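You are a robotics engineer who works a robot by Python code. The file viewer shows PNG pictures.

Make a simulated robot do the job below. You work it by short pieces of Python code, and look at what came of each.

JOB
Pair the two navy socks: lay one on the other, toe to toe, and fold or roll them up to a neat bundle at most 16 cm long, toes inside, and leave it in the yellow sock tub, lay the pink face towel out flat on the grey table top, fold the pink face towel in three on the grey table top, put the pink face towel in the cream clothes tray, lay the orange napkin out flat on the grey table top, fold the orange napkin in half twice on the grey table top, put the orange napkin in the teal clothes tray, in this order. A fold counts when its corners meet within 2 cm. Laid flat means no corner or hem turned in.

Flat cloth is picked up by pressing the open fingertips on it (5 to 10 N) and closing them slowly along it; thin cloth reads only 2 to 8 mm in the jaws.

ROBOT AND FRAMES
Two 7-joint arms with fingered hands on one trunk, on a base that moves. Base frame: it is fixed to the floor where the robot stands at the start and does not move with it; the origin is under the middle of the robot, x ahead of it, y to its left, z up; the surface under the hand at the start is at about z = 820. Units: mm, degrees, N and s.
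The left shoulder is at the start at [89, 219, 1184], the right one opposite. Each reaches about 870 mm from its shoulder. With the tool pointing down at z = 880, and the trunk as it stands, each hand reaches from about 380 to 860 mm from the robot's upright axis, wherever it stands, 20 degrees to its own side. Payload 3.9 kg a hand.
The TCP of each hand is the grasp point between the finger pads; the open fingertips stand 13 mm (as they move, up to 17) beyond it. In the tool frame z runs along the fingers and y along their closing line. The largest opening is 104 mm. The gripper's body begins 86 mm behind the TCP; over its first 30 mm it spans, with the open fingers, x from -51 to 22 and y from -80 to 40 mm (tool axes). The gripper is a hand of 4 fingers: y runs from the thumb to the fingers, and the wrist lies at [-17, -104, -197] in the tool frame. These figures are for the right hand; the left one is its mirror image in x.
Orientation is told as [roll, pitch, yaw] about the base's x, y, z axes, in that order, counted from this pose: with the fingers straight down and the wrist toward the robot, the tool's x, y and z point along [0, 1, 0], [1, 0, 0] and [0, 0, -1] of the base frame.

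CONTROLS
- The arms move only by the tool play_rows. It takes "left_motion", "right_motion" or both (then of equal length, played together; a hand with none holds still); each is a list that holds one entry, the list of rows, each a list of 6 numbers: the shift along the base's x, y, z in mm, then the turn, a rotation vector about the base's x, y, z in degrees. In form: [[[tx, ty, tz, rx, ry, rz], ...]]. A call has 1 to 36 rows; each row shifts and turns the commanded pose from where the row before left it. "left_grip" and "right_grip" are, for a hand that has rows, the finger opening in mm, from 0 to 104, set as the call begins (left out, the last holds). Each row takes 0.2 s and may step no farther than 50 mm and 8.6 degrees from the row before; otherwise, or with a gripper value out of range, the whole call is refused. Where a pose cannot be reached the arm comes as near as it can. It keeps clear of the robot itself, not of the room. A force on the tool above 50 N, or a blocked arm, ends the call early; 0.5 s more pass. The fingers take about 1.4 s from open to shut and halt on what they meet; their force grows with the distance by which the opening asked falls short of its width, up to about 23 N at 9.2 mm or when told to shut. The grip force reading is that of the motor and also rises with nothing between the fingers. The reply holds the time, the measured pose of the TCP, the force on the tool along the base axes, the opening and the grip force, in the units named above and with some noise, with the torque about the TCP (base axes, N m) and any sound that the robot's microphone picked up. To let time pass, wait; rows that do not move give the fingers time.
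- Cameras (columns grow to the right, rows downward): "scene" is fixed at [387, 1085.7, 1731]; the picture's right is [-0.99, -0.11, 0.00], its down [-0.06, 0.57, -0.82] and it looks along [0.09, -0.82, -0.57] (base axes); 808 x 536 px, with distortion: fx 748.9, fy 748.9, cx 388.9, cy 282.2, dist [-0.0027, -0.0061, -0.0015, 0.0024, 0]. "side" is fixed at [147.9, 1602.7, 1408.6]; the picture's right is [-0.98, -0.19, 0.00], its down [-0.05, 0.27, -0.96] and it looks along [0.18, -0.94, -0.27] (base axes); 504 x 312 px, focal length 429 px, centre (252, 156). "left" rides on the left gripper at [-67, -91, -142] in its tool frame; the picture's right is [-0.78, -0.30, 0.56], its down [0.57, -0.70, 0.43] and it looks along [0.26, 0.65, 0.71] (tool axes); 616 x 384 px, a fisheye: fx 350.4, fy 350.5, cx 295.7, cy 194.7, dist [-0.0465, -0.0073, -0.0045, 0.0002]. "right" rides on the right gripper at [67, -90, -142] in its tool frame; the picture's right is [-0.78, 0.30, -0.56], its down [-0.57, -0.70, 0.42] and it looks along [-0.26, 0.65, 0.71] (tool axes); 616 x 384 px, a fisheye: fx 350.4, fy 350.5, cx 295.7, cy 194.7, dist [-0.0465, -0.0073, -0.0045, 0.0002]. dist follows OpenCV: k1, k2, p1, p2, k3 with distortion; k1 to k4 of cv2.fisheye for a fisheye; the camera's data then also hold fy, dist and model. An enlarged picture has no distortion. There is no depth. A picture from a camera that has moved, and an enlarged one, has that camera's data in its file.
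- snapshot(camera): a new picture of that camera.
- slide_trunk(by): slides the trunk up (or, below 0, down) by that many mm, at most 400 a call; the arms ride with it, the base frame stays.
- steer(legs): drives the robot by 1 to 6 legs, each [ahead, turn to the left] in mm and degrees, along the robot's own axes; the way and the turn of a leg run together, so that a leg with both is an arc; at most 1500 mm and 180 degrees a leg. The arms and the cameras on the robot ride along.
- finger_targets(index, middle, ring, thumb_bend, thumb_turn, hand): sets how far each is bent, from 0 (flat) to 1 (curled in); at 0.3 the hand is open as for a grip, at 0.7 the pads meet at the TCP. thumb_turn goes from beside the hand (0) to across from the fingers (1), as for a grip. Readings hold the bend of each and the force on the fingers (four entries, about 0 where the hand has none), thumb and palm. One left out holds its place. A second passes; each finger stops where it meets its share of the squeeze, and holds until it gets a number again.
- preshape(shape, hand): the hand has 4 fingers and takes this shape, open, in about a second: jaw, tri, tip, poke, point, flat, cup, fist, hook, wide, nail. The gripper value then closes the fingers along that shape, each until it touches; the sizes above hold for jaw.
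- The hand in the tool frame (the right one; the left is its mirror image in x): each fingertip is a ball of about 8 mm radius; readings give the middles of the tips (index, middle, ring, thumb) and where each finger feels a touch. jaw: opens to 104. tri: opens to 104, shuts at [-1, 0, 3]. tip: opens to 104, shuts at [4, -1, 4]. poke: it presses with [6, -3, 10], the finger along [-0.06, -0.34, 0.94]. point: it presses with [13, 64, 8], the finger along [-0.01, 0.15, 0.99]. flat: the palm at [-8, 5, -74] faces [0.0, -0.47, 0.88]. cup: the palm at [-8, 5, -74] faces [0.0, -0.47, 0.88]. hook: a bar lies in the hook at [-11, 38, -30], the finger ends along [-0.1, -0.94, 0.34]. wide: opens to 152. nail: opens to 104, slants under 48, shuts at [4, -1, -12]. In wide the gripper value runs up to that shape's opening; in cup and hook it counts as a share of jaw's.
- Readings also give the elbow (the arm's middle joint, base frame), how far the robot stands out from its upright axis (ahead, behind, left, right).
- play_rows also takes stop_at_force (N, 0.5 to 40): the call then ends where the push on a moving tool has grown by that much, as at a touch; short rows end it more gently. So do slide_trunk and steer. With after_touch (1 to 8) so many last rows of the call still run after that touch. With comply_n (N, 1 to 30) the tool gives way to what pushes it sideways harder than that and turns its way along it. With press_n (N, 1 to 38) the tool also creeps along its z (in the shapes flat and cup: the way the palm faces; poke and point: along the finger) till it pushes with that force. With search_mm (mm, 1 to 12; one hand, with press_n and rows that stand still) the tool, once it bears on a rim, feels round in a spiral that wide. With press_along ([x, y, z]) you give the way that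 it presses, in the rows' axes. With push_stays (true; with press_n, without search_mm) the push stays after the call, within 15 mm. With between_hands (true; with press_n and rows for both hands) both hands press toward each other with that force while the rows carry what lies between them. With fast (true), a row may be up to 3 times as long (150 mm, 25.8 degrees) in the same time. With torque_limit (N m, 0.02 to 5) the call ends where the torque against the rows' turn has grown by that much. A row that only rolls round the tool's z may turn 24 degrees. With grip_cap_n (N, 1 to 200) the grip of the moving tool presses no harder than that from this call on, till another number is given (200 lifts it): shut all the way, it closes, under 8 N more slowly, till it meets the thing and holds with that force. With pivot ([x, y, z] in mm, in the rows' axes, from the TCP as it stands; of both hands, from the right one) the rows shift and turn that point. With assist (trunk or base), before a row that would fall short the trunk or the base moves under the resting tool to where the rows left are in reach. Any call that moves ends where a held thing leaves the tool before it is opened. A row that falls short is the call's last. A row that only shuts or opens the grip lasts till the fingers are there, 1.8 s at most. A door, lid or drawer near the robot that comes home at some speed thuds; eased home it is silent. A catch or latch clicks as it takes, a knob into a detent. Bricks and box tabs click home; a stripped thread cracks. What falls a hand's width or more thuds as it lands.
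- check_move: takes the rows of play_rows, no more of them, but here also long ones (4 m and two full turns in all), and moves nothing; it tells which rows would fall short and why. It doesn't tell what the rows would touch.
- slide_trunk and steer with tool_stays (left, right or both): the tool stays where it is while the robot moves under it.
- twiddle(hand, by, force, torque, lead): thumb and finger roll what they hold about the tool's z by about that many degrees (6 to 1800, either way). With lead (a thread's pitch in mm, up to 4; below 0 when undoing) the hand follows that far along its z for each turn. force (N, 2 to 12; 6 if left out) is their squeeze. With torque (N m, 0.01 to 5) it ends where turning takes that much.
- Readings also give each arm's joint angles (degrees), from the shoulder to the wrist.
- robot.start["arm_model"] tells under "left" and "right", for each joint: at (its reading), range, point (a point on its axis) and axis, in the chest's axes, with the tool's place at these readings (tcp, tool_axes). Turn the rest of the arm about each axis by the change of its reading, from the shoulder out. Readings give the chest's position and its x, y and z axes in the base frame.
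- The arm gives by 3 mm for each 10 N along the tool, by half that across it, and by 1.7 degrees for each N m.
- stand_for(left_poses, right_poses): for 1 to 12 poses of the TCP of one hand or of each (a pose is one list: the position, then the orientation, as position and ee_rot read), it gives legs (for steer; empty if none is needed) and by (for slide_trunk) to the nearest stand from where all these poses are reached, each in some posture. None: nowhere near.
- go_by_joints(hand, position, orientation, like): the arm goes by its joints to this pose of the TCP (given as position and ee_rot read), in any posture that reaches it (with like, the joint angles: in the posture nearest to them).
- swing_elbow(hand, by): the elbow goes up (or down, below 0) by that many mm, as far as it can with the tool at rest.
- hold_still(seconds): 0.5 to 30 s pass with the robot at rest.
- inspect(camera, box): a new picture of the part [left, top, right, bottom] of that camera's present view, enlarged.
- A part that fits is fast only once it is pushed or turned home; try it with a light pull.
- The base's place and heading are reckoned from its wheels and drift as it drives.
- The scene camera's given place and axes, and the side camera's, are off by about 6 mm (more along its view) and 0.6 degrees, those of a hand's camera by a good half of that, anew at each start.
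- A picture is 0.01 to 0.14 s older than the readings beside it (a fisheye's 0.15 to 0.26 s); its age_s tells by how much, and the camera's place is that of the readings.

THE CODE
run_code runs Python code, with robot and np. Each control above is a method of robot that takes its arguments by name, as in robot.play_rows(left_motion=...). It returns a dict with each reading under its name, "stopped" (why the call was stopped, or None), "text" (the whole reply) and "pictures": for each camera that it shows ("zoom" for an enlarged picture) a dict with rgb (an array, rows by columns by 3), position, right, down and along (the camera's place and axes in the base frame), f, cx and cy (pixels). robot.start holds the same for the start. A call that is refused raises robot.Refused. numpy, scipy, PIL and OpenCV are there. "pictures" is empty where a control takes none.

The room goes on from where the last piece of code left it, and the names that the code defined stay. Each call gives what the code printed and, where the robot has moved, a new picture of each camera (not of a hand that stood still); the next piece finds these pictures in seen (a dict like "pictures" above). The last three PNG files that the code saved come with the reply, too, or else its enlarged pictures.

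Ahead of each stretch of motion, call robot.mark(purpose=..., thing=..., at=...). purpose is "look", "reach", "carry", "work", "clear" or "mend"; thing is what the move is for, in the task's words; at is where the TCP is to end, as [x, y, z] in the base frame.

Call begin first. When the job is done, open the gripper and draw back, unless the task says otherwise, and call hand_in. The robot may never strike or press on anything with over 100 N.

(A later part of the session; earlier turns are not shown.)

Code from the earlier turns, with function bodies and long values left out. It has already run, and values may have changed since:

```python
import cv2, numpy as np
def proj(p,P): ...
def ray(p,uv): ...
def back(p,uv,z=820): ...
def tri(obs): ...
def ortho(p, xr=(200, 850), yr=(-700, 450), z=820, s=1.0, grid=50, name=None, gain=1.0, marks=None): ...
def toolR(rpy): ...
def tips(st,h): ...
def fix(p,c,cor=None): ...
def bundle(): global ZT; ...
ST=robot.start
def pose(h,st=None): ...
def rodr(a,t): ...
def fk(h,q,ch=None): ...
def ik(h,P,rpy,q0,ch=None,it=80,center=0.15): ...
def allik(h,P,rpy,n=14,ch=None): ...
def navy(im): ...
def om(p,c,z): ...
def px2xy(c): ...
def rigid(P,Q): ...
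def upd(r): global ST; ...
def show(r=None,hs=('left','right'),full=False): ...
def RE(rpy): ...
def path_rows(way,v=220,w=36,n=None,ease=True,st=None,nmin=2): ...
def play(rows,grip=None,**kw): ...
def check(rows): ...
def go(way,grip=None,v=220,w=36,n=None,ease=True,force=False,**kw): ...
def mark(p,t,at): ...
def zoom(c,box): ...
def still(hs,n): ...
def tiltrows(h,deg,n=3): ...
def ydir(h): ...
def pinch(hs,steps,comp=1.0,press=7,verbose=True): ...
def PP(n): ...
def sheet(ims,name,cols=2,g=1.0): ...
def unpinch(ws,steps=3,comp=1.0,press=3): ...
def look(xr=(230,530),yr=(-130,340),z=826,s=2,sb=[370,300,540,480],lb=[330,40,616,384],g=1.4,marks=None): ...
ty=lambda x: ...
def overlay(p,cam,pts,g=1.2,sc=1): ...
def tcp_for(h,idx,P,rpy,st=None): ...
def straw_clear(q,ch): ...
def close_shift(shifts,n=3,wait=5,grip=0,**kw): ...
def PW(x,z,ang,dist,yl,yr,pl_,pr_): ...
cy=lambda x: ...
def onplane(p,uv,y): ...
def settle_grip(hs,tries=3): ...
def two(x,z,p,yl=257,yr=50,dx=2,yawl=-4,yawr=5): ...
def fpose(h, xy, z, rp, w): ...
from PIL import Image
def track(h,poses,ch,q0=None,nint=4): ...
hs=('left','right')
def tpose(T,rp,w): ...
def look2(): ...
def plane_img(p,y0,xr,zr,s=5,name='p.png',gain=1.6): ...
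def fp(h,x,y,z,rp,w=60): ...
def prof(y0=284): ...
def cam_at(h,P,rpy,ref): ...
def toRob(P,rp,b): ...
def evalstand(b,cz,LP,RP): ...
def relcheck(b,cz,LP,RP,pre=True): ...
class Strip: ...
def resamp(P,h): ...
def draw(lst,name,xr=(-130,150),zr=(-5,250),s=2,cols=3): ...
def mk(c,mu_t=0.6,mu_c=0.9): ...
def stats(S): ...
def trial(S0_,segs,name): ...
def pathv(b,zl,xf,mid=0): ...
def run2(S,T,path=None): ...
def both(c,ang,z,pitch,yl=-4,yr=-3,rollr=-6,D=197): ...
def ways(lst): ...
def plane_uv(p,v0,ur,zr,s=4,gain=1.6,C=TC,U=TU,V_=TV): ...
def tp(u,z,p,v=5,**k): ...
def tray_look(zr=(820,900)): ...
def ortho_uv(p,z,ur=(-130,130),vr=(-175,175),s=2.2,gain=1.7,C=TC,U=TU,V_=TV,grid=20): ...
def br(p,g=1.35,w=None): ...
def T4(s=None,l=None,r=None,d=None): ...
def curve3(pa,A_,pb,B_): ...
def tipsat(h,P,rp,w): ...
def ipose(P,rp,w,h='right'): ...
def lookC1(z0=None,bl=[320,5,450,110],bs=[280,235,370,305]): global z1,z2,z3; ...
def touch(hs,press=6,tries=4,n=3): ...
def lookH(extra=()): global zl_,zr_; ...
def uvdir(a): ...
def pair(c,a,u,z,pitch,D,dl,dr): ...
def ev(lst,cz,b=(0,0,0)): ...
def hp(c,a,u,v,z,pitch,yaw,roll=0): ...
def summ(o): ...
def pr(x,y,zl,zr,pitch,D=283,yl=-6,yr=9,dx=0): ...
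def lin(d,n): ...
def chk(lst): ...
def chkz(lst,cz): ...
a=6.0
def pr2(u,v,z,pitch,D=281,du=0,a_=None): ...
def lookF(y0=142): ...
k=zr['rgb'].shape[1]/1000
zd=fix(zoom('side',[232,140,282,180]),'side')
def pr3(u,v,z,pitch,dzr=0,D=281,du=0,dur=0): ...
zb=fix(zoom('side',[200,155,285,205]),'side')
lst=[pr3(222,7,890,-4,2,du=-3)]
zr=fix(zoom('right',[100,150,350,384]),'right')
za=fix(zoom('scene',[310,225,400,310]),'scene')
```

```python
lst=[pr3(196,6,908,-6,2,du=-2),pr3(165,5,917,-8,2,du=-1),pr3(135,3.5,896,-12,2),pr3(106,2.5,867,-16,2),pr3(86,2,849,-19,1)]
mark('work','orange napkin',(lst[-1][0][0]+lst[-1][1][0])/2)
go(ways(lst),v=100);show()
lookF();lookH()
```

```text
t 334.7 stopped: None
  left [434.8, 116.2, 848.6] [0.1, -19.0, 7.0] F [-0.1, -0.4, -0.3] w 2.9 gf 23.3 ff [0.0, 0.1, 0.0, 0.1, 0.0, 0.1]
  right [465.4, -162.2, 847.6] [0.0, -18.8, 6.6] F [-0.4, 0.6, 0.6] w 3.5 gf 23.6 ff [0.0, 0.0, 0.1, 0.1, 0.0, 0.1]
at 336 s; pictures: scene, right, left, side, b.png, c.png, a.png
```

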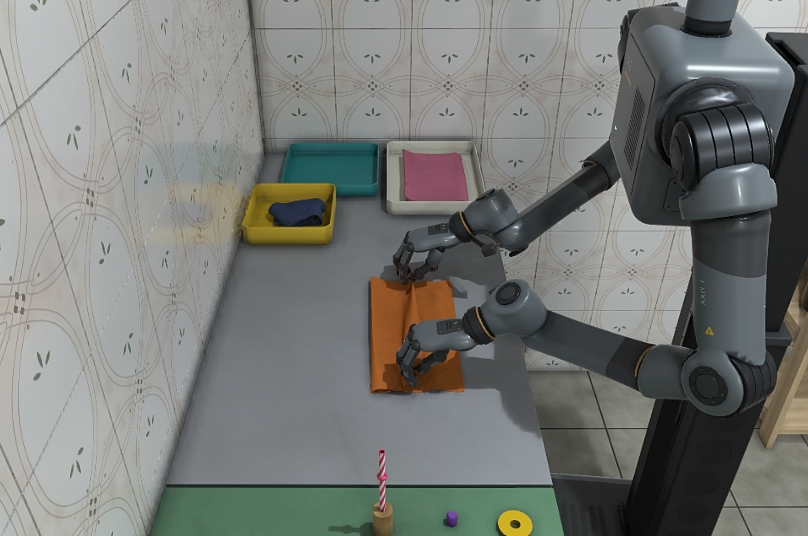

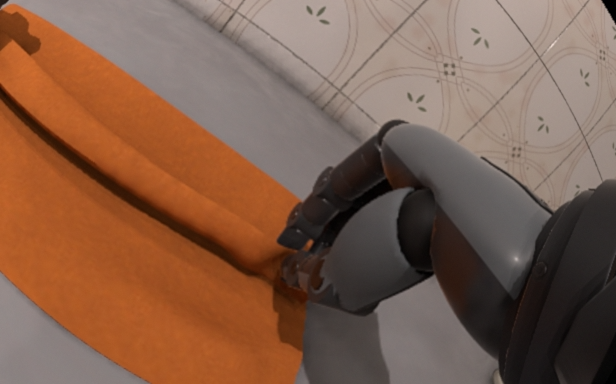

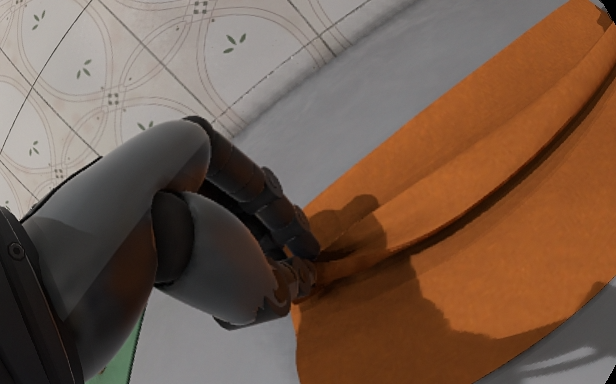

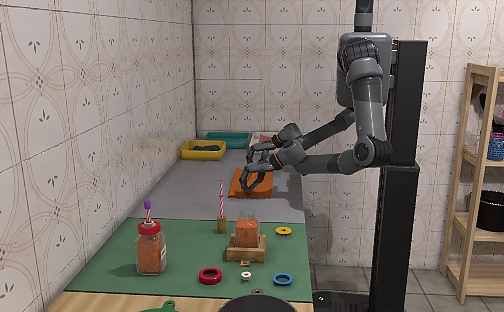

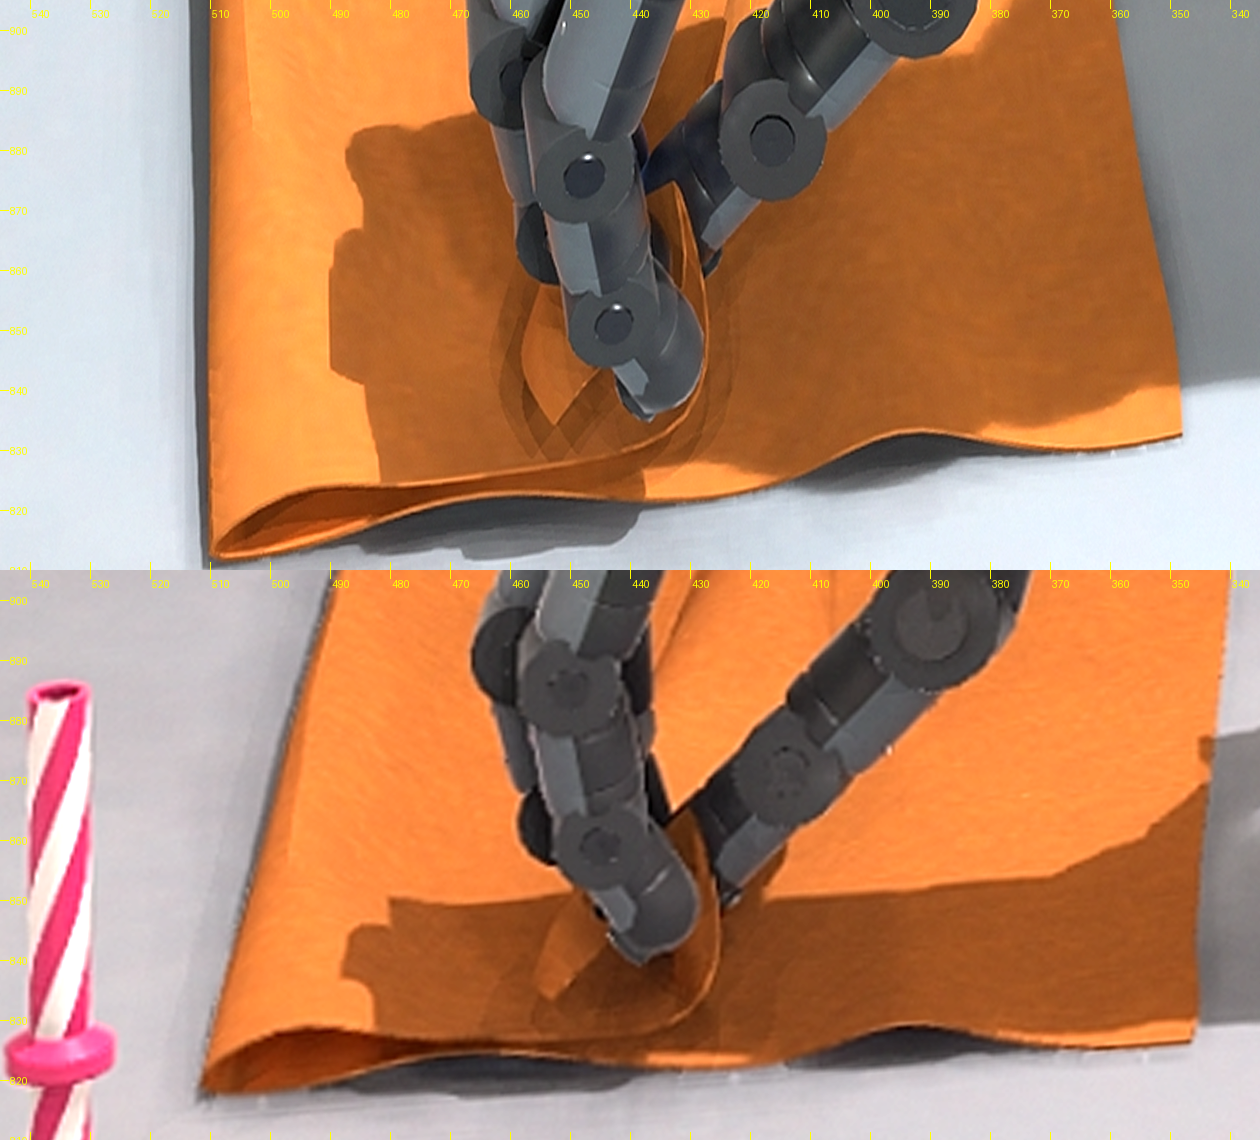

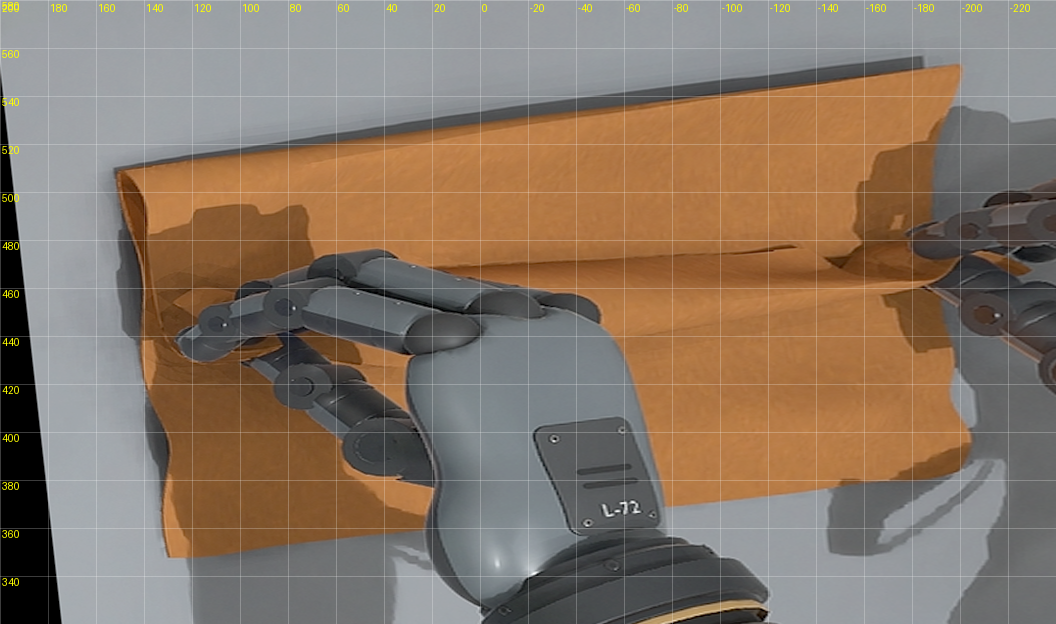

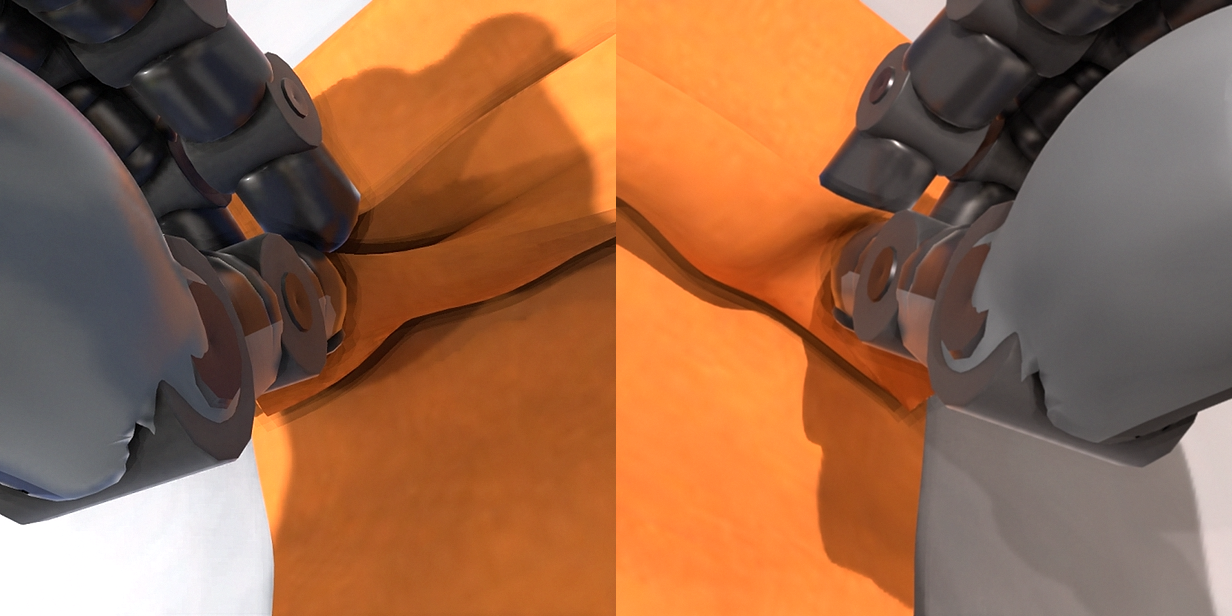

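```python
lst=[pr3(68,2,840,-24,0,dur=1)]
mark('work','orange napkin',(lst[-1][0][0]+lst[-1][1][0])/2)
go(ways(lst),v=70);show()
za=fix(zoom('scene',[345,335,475,410]),'scene');i0=plane_img(za,142,(335,545),(810,885),5,gain=1.7)
lst=[pr3(62,2,846,-24,0),pr3(52,2,862,-20,0),pr3(75,2,880,-8,0)]
mark('clear','orange napkin',(lst[-1][0][0]+lst[-1][1][0])/2)
play(still(hs,2),grip={'left':30,'right':30})
go(ways(lst),v=70);show()
lookF();Image.fromarray(i0).save('a.png')
```

```text
t 337.4 stopped: None
  left [417.2, 114.4, 838.8] [0.0, -23.9, 7.2] F [-0.3, -0.5, 0.6] w 2.9 gf 23.3 ff [0.0, 0.1, 0.0, 0.0, 0.1, 0.1]
  right [446.6, -166.8, 841.7] [0.1, -24.3, 7.3] F [0.5, 1.3, 0.3] w 3.5 gf 22.3 ff [0.0, 0.1, 0.1, 0.0, 0.1, 0.0]
t 340.7 stopped: None
  left [422.9, 115.0, 877.8] [0.0, -7.8, 6.8] F [-0.7, 0.1, 0.1] w 29.3 gf 0.0 ff [0.1, 0.0, 0.1, 0.0, 0.0, 0.1]
  right [452.8, -164.4, 880.9] [0.0, -7.9, 6.7] F [-0.4, 0.7, -0.7] w 30.5 gf 0.2 ff [0.1, 0.0, 0.1, 0.0, 0.1, 0.0]
at 341 s; pictures: scene, right, left, side, b.png, c.png, a.png
```

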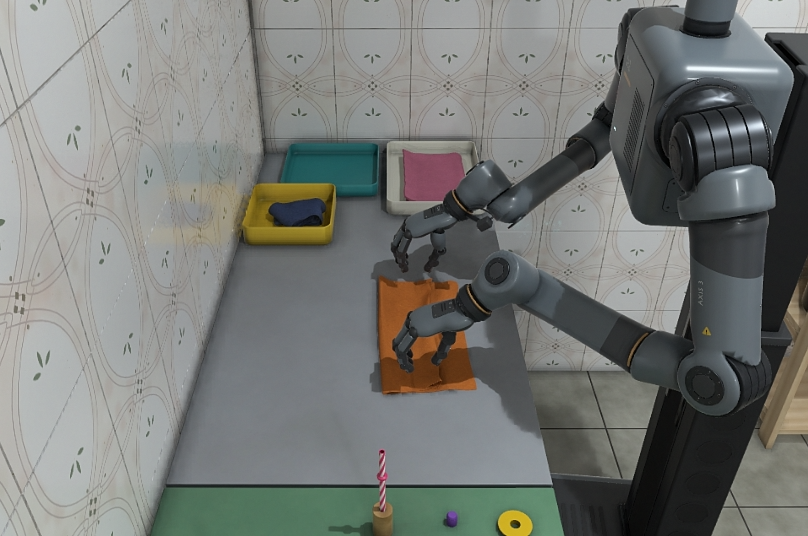

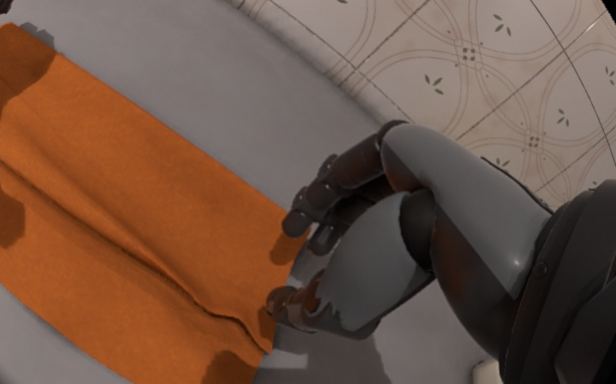

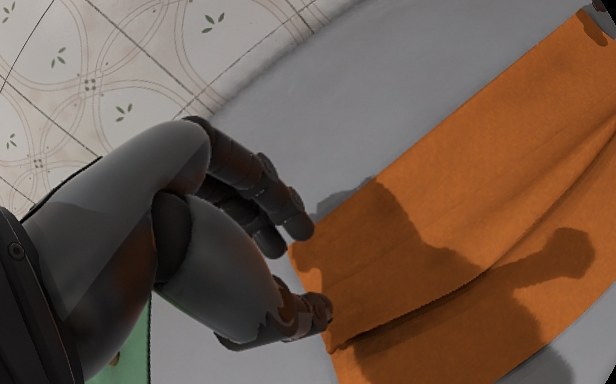

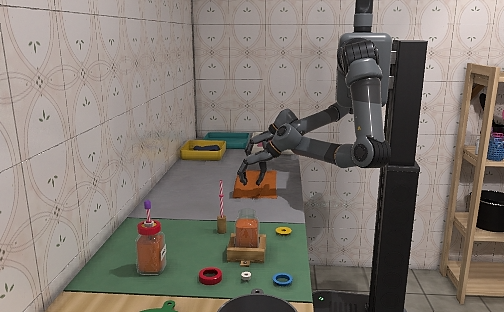

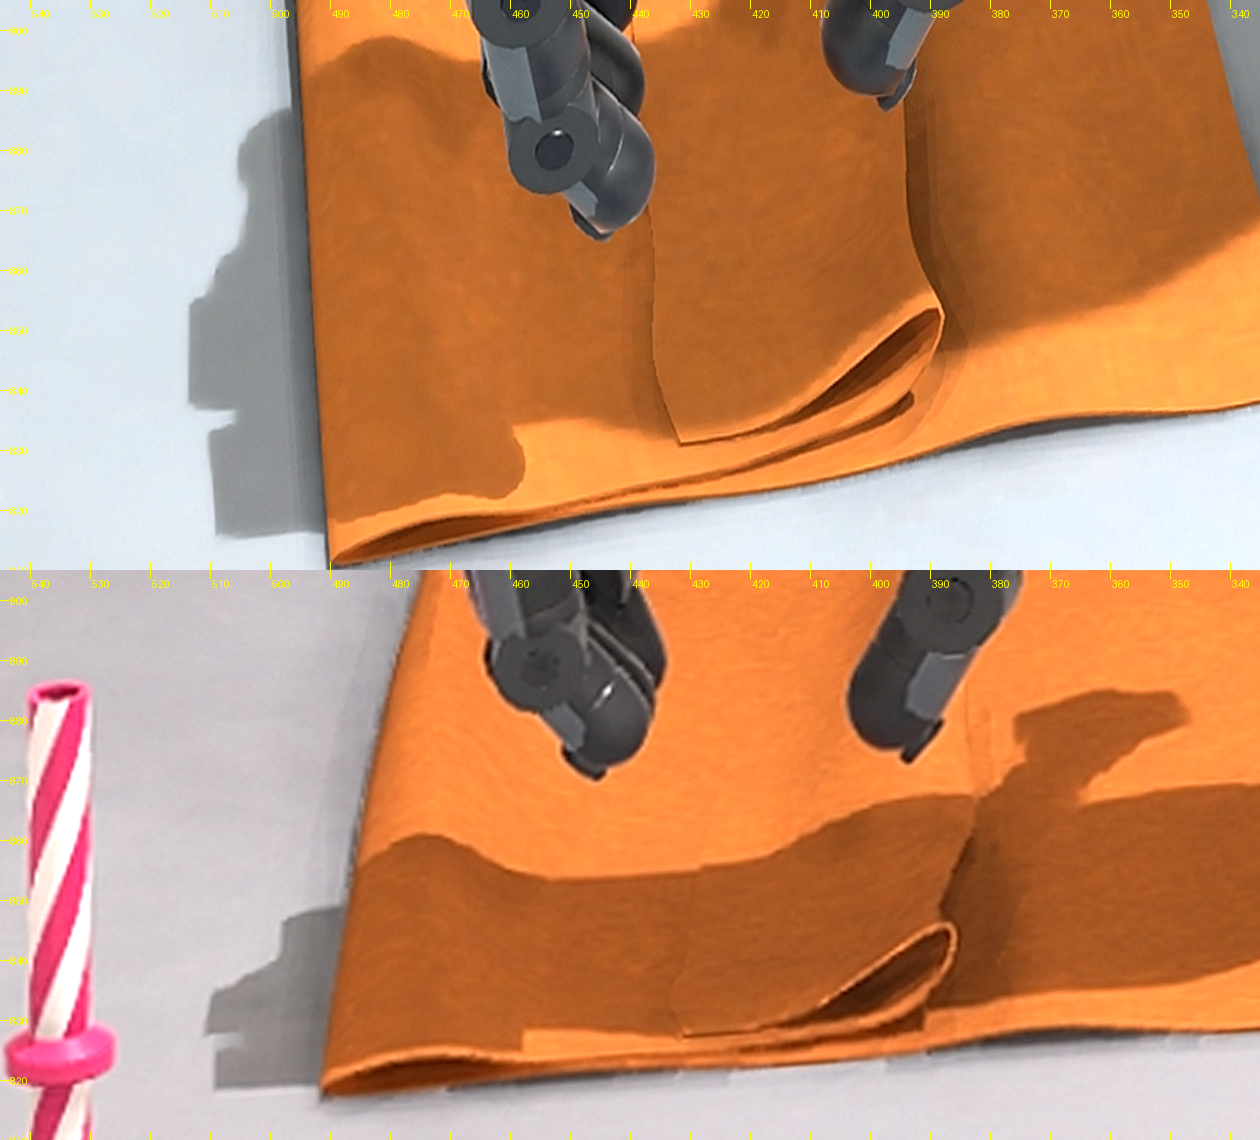

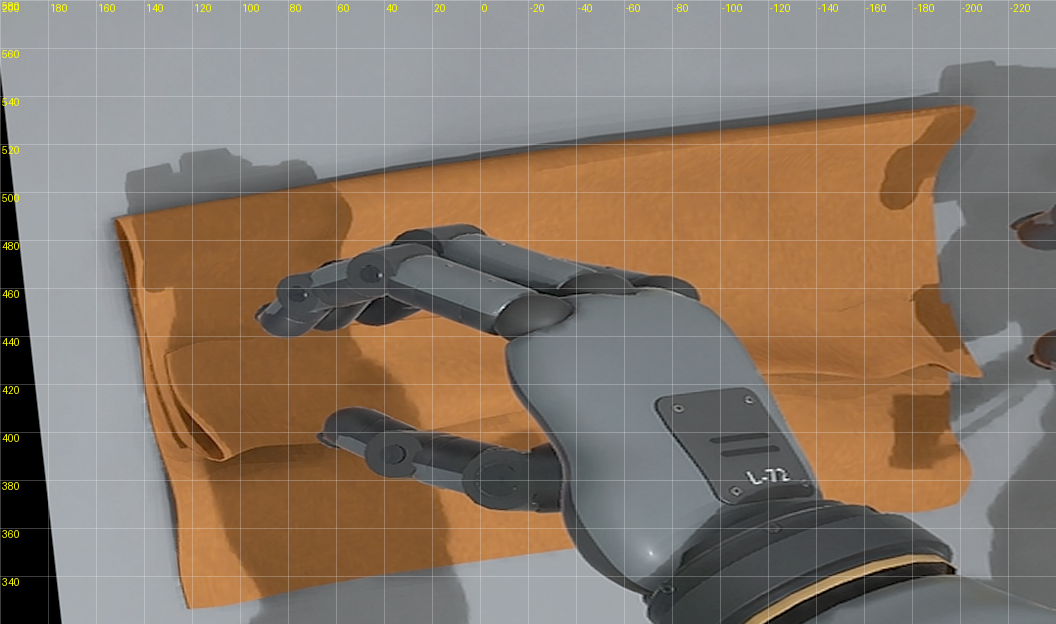

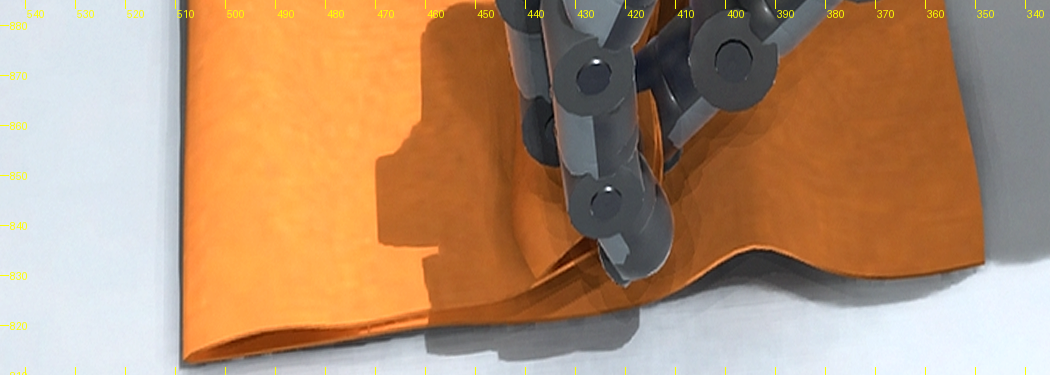

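```python
zl=fix(zoom('left',[240,130,500,384]),'left');zr=fix(zoom('right',[110,130,370,384]),'right')
def enh(im):
    g=cv2.cvtColor(im,cv2.COLOR_RGB2GRAY);g=cv2.createCLAHE(4.0,(4,4)).apply(g);return g
ortho(zl,(340,530),(0,170),824,4,20,'a.png',1.5);ortho(zr,(360,550),(-220,-50),824,4,20,'b.png',1.5)
A=np.hstack([np.array(Image.open('a.png')),np.array(Image.open('b.png'))]);Image.fromarray(A).save('a.png')
za=fix(zoom('scene',[370,262,465,325]),'scene');Image.fromarray(br(za,1.5,1100)).save('b.png')
```

```text
at 341 s; pictures: a.png, b.png
```

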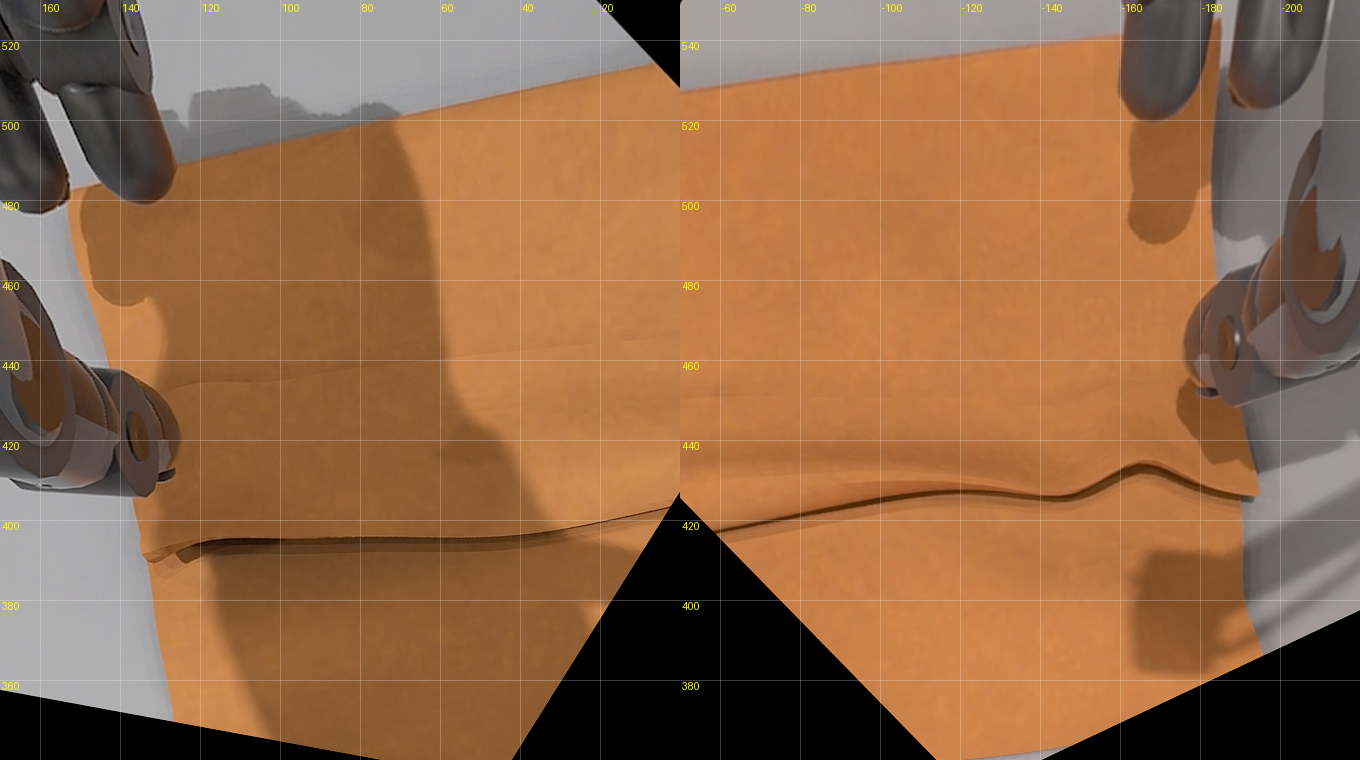

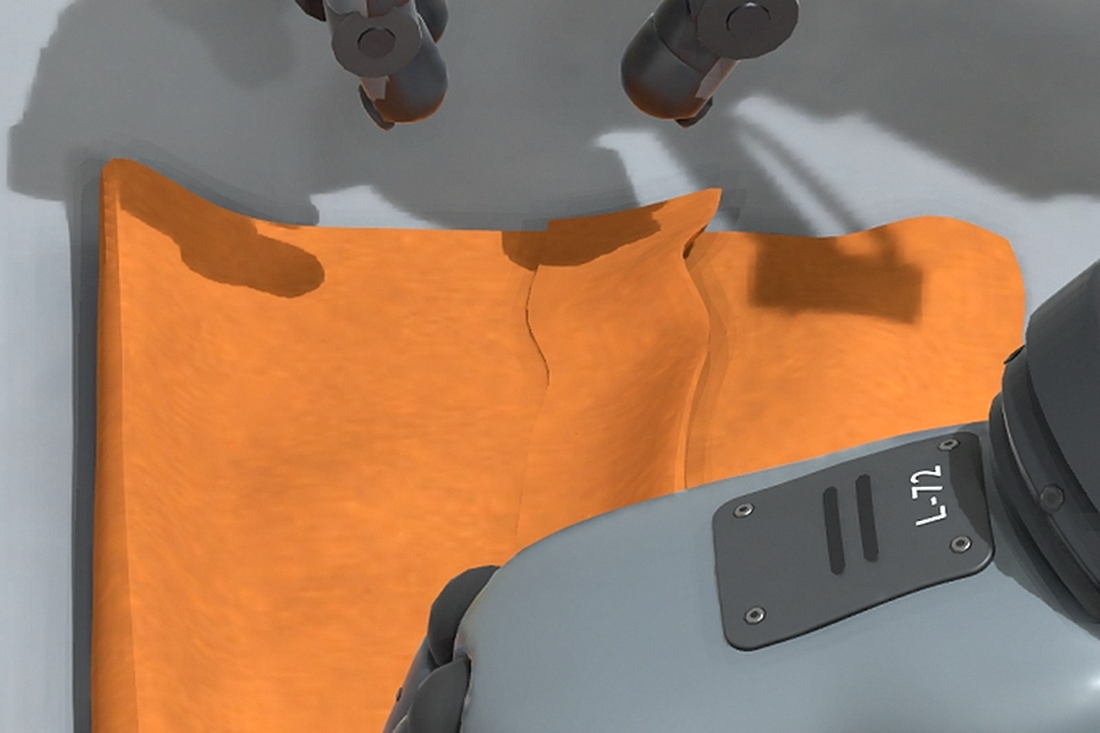

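```python
Nc=np.array([347.,-39.]);a=7.4
def two(ul,ur,zl,zr,p,vl=124,vr=-124): return (hp(Nc,a,ul,vl,zl,p,a),hp(Nc,a,ur,vr,zr,p,a))
lst=[two(135,155,866,868,0),two(140,162,848,850,3),two(136,146,835.5,835.5,2)]
mark('mend','orange napkin',(lst[-1][0][0]+lst[-1][1][0])/2)
go(ways(lst),grip={'left':9,'right':9},v=90)
touch(hs,4.5);show()
print({h:tips(ST,h).round(1).tolist() for h in hs},[ST[h+'_torque'] for h in hs])
lookF();lookH()
```

```text
t 343.7 stopped: None
  left [465.9, 99.7, 834.5] [0.1, 1.6, 7.3] F [0.1, 1.1, 5.7] w 7.5 gf 0.1 ff [0.0, 0.0, 0.0, 0.0, 0.1, 0.0]
  right [509.8, -141.9, 834.2] [0.1, 1.5, 7.7] F [1.0, -0.9, 5.1] w 9.0 gf 0.0 ff [0.0, 0.0, 0.0, 0.0, 0.0, 0.0]
{'left': [[477.5, 93.1, 830.5], [476.1, 112.6, 830.0], [475.4, 132.3, 833.8], [451.9, 98.6, 832.1]], 'right': [[520.6, -132.9, 829.2], [522.8, -151.1, 829.7], [527.2, -171.3, 833.1], [496.3, -144.0, 831.0]]} [[-0.04, -0.06, 0.05], [0.08, -0.09, -0.04]]
at 344 s; pictures: scene, right, left, side, b.png, c.png, a.png
```

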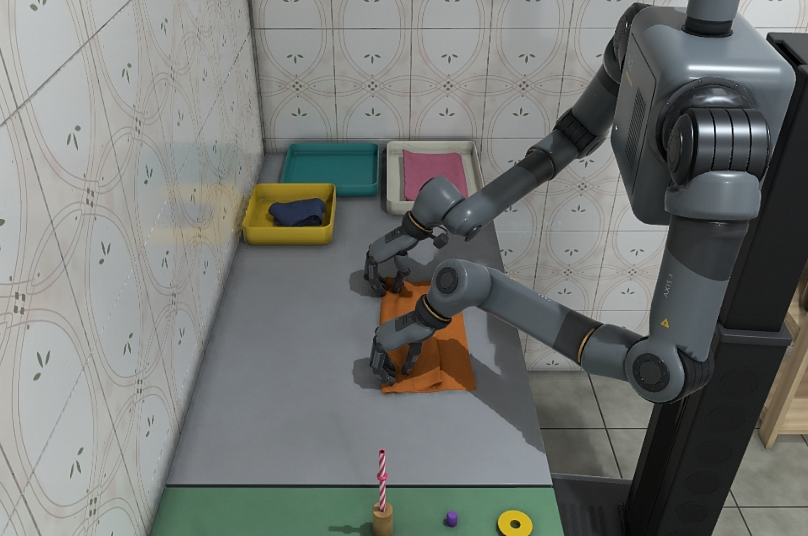

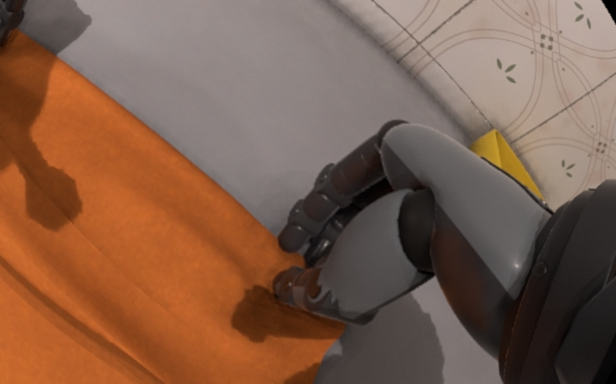

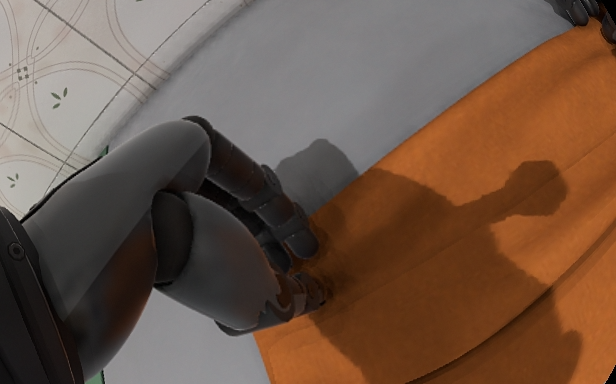

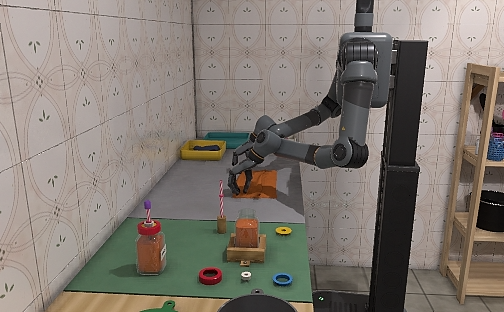

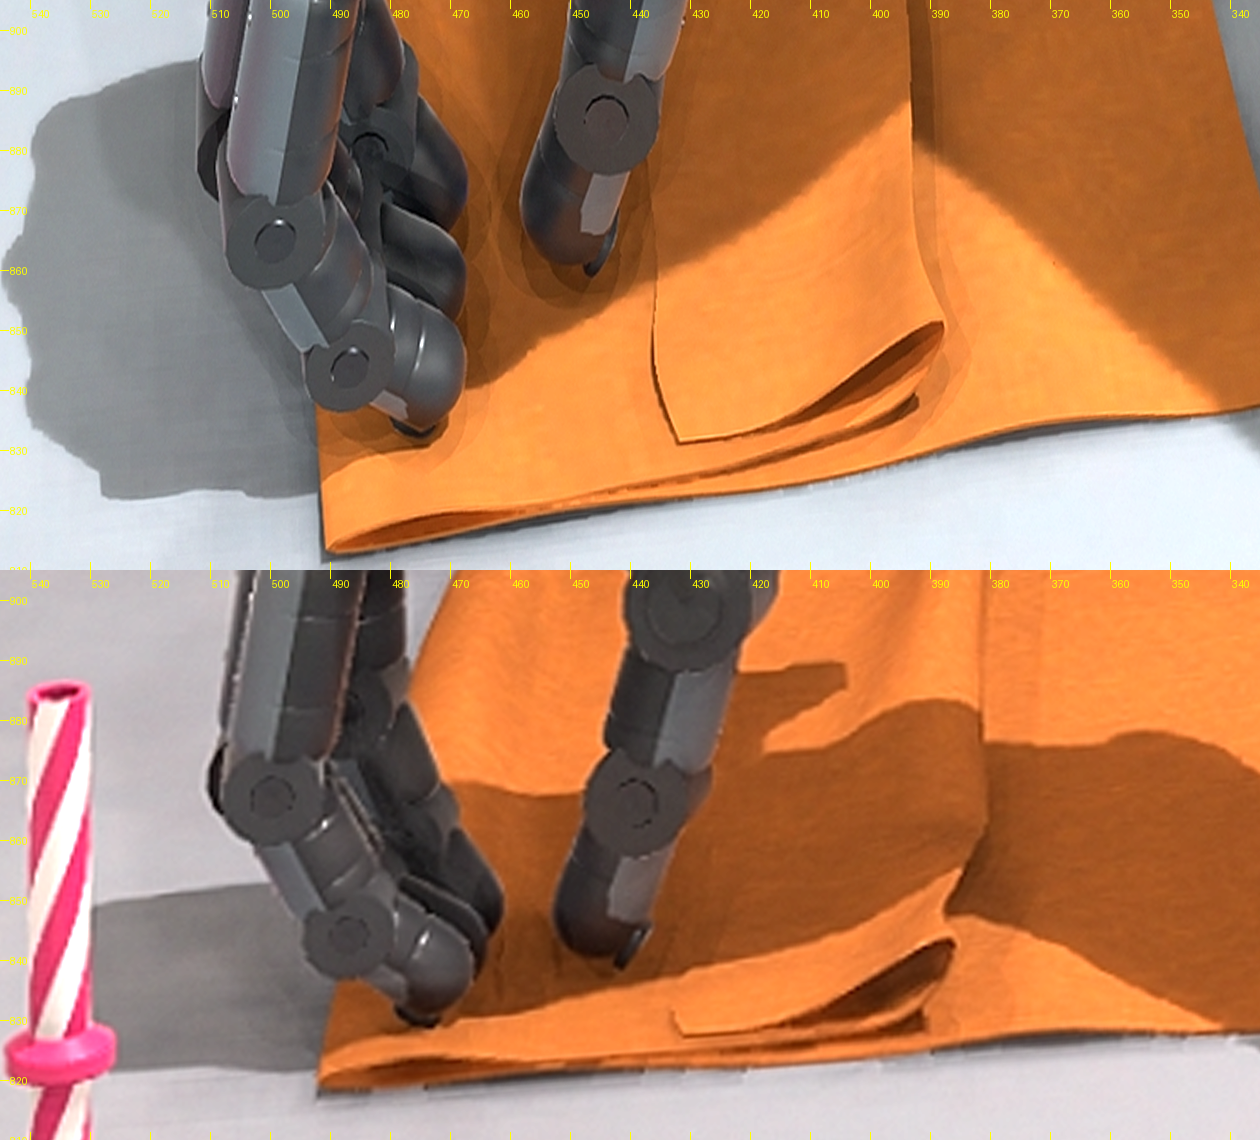

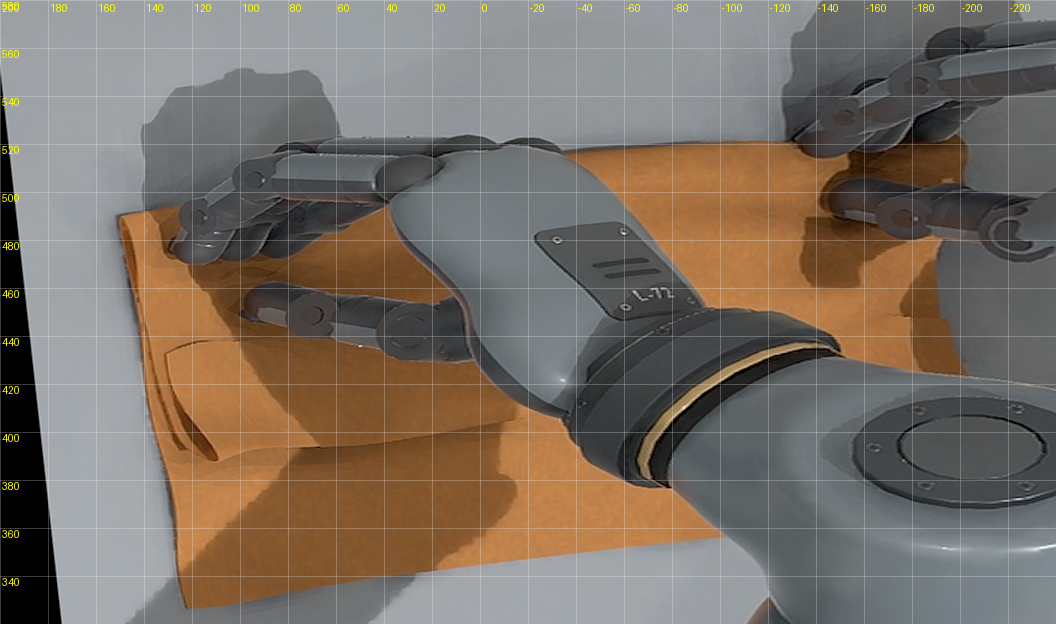

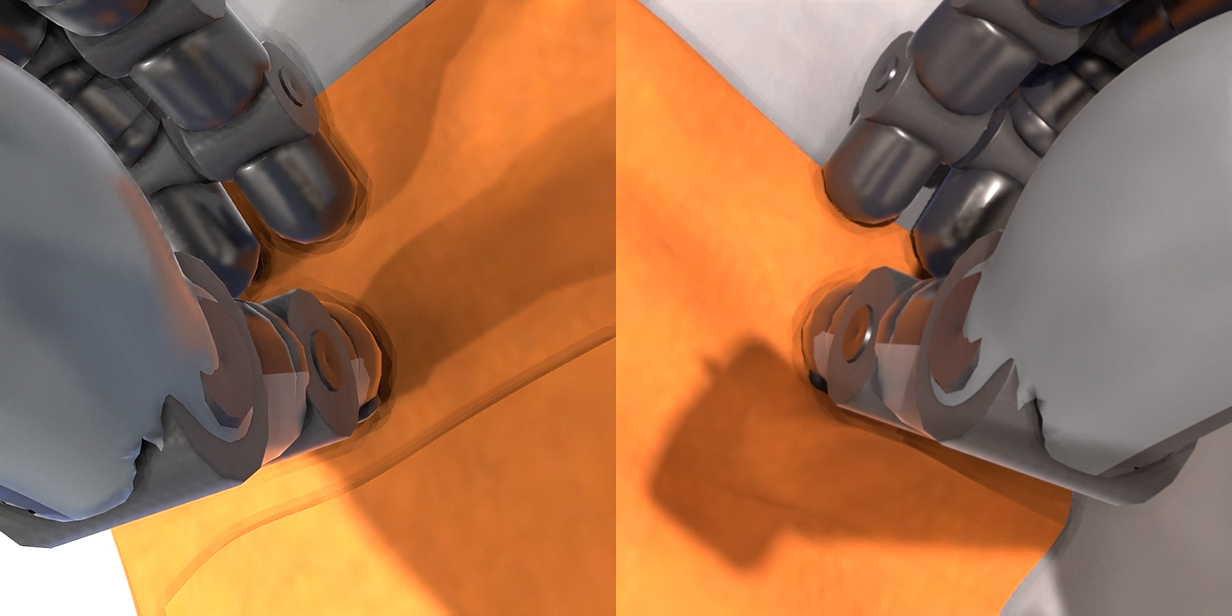

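```python
U,V=uvdir(a)
pr_=np.array(ST['right_position']);pl_=np.array(ST['left_position'])
way={'left':[(pl_+[0,0,-0.5],(0,0.5,7.3)),(pl_+[0,0,-0.5],(0,-1,7.3))],'right':[(pr_+np.r_[-U*4,5],(0,0.5,7.4)),(pr_+np.r_[-U*9,-0.3],(0,-1,7.4))]}
go(way,n=4)
touch(hs,5);show()
def sweep(ws,press=5,n=3,dz=0):
    for s in ws:
        rows={}
        for h in hs:
            d=-ydir(h)*(s-ST[h+'_width'])/2;d[2]=dz
            rows[h]=lin(d,n)
        r=play(rows,grip={h:s for h in hs},press_n=press);show()
        print({h:tips(ST,h).round(1)[[0,1,3]].tolist() for h in hs},[ST[h+'_torque'] for h in hs])
        if r['stopped']: break
sweep([26,48])
lookF();lookH()
```

```text
t 346.1 stopped: None
  left [466.4, 100.0, 833.0] [-0.2, -0.8, 7.3] F [0.3, 0.4, 5.1] w 8.5 gf 0.3 ff [0.0, 0.0, 0.1, 0.0, 0.1, 0.0]
  right [499.0, -143.5, 833.8] [-0.2, -0.7, 7.3] F [-0.1, 0.0, 4.7] w 10.0 gf 0.2 ff [0.1, 0.0, 0.0, 0.0, 0.0, 0.0]
t 347.2 stopped: None
  left [456.6, 98.3, 833.1] [-0.3, -0.8, 7.4] F [0.2, -0.2, 7.0] w 32.1 gf 9.0 ff [0.0, 0.0, 0.0, 0.1, 0.0, 0.0]
  right [491.1, -144.0, 833.9] [-0.1, -0.7, 7.3] F [0.6, 0.6, 5.6] w 29.8 gf 0.0 ff [0.0, 0.0, 0.0, 0.0, 0.0, 0.1]
{'left': [[481.0, 92.4, 829.4], [478.7, 113.1, 830.6], [434.9, 95.3, 830.1]], 'right': [[509.4, -131.8, 829.5], [513.1, -152.9, 829.9], [466.8, -146.4, 831.2]]} [[0.0, -0.05, -0.03], [-0.02, 0.17, -0.07]]
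t 348.3 stopped: None
  left [449.4, 97.9, 832.4] [-0.3, -0.6, 7.6] F [2.1, -0.4, 4.2] w 51.1 gf 0.0 ff [0.0, 0.1, 0.0, 0.0, 0.0, 0.0]
  right [483.0, -145.6, 833.3] [-0.2, -0.6, 7.3] F [0.5, 0.2, 4.5] w 52.3 gf 0.0 ff [0.0, 0.1, 0.0, 0.0, 0.1, 0.0]
{'left': [[482.5, 91.6, 829.2], [480.9, 113.2, 828.5], [413.0, 93.2, 829.8]], 'right': [[513.7, -131.5, 829.4], [516.2, -152.6, 829.6], [445.3, -151.8, 829.3]]} [[-0.01, 0.14, 0.0], [-0.04, 0.18, 0.0]]
at 348 s; pictures: scene, right, left, side, b.png, c.png, a.png
```

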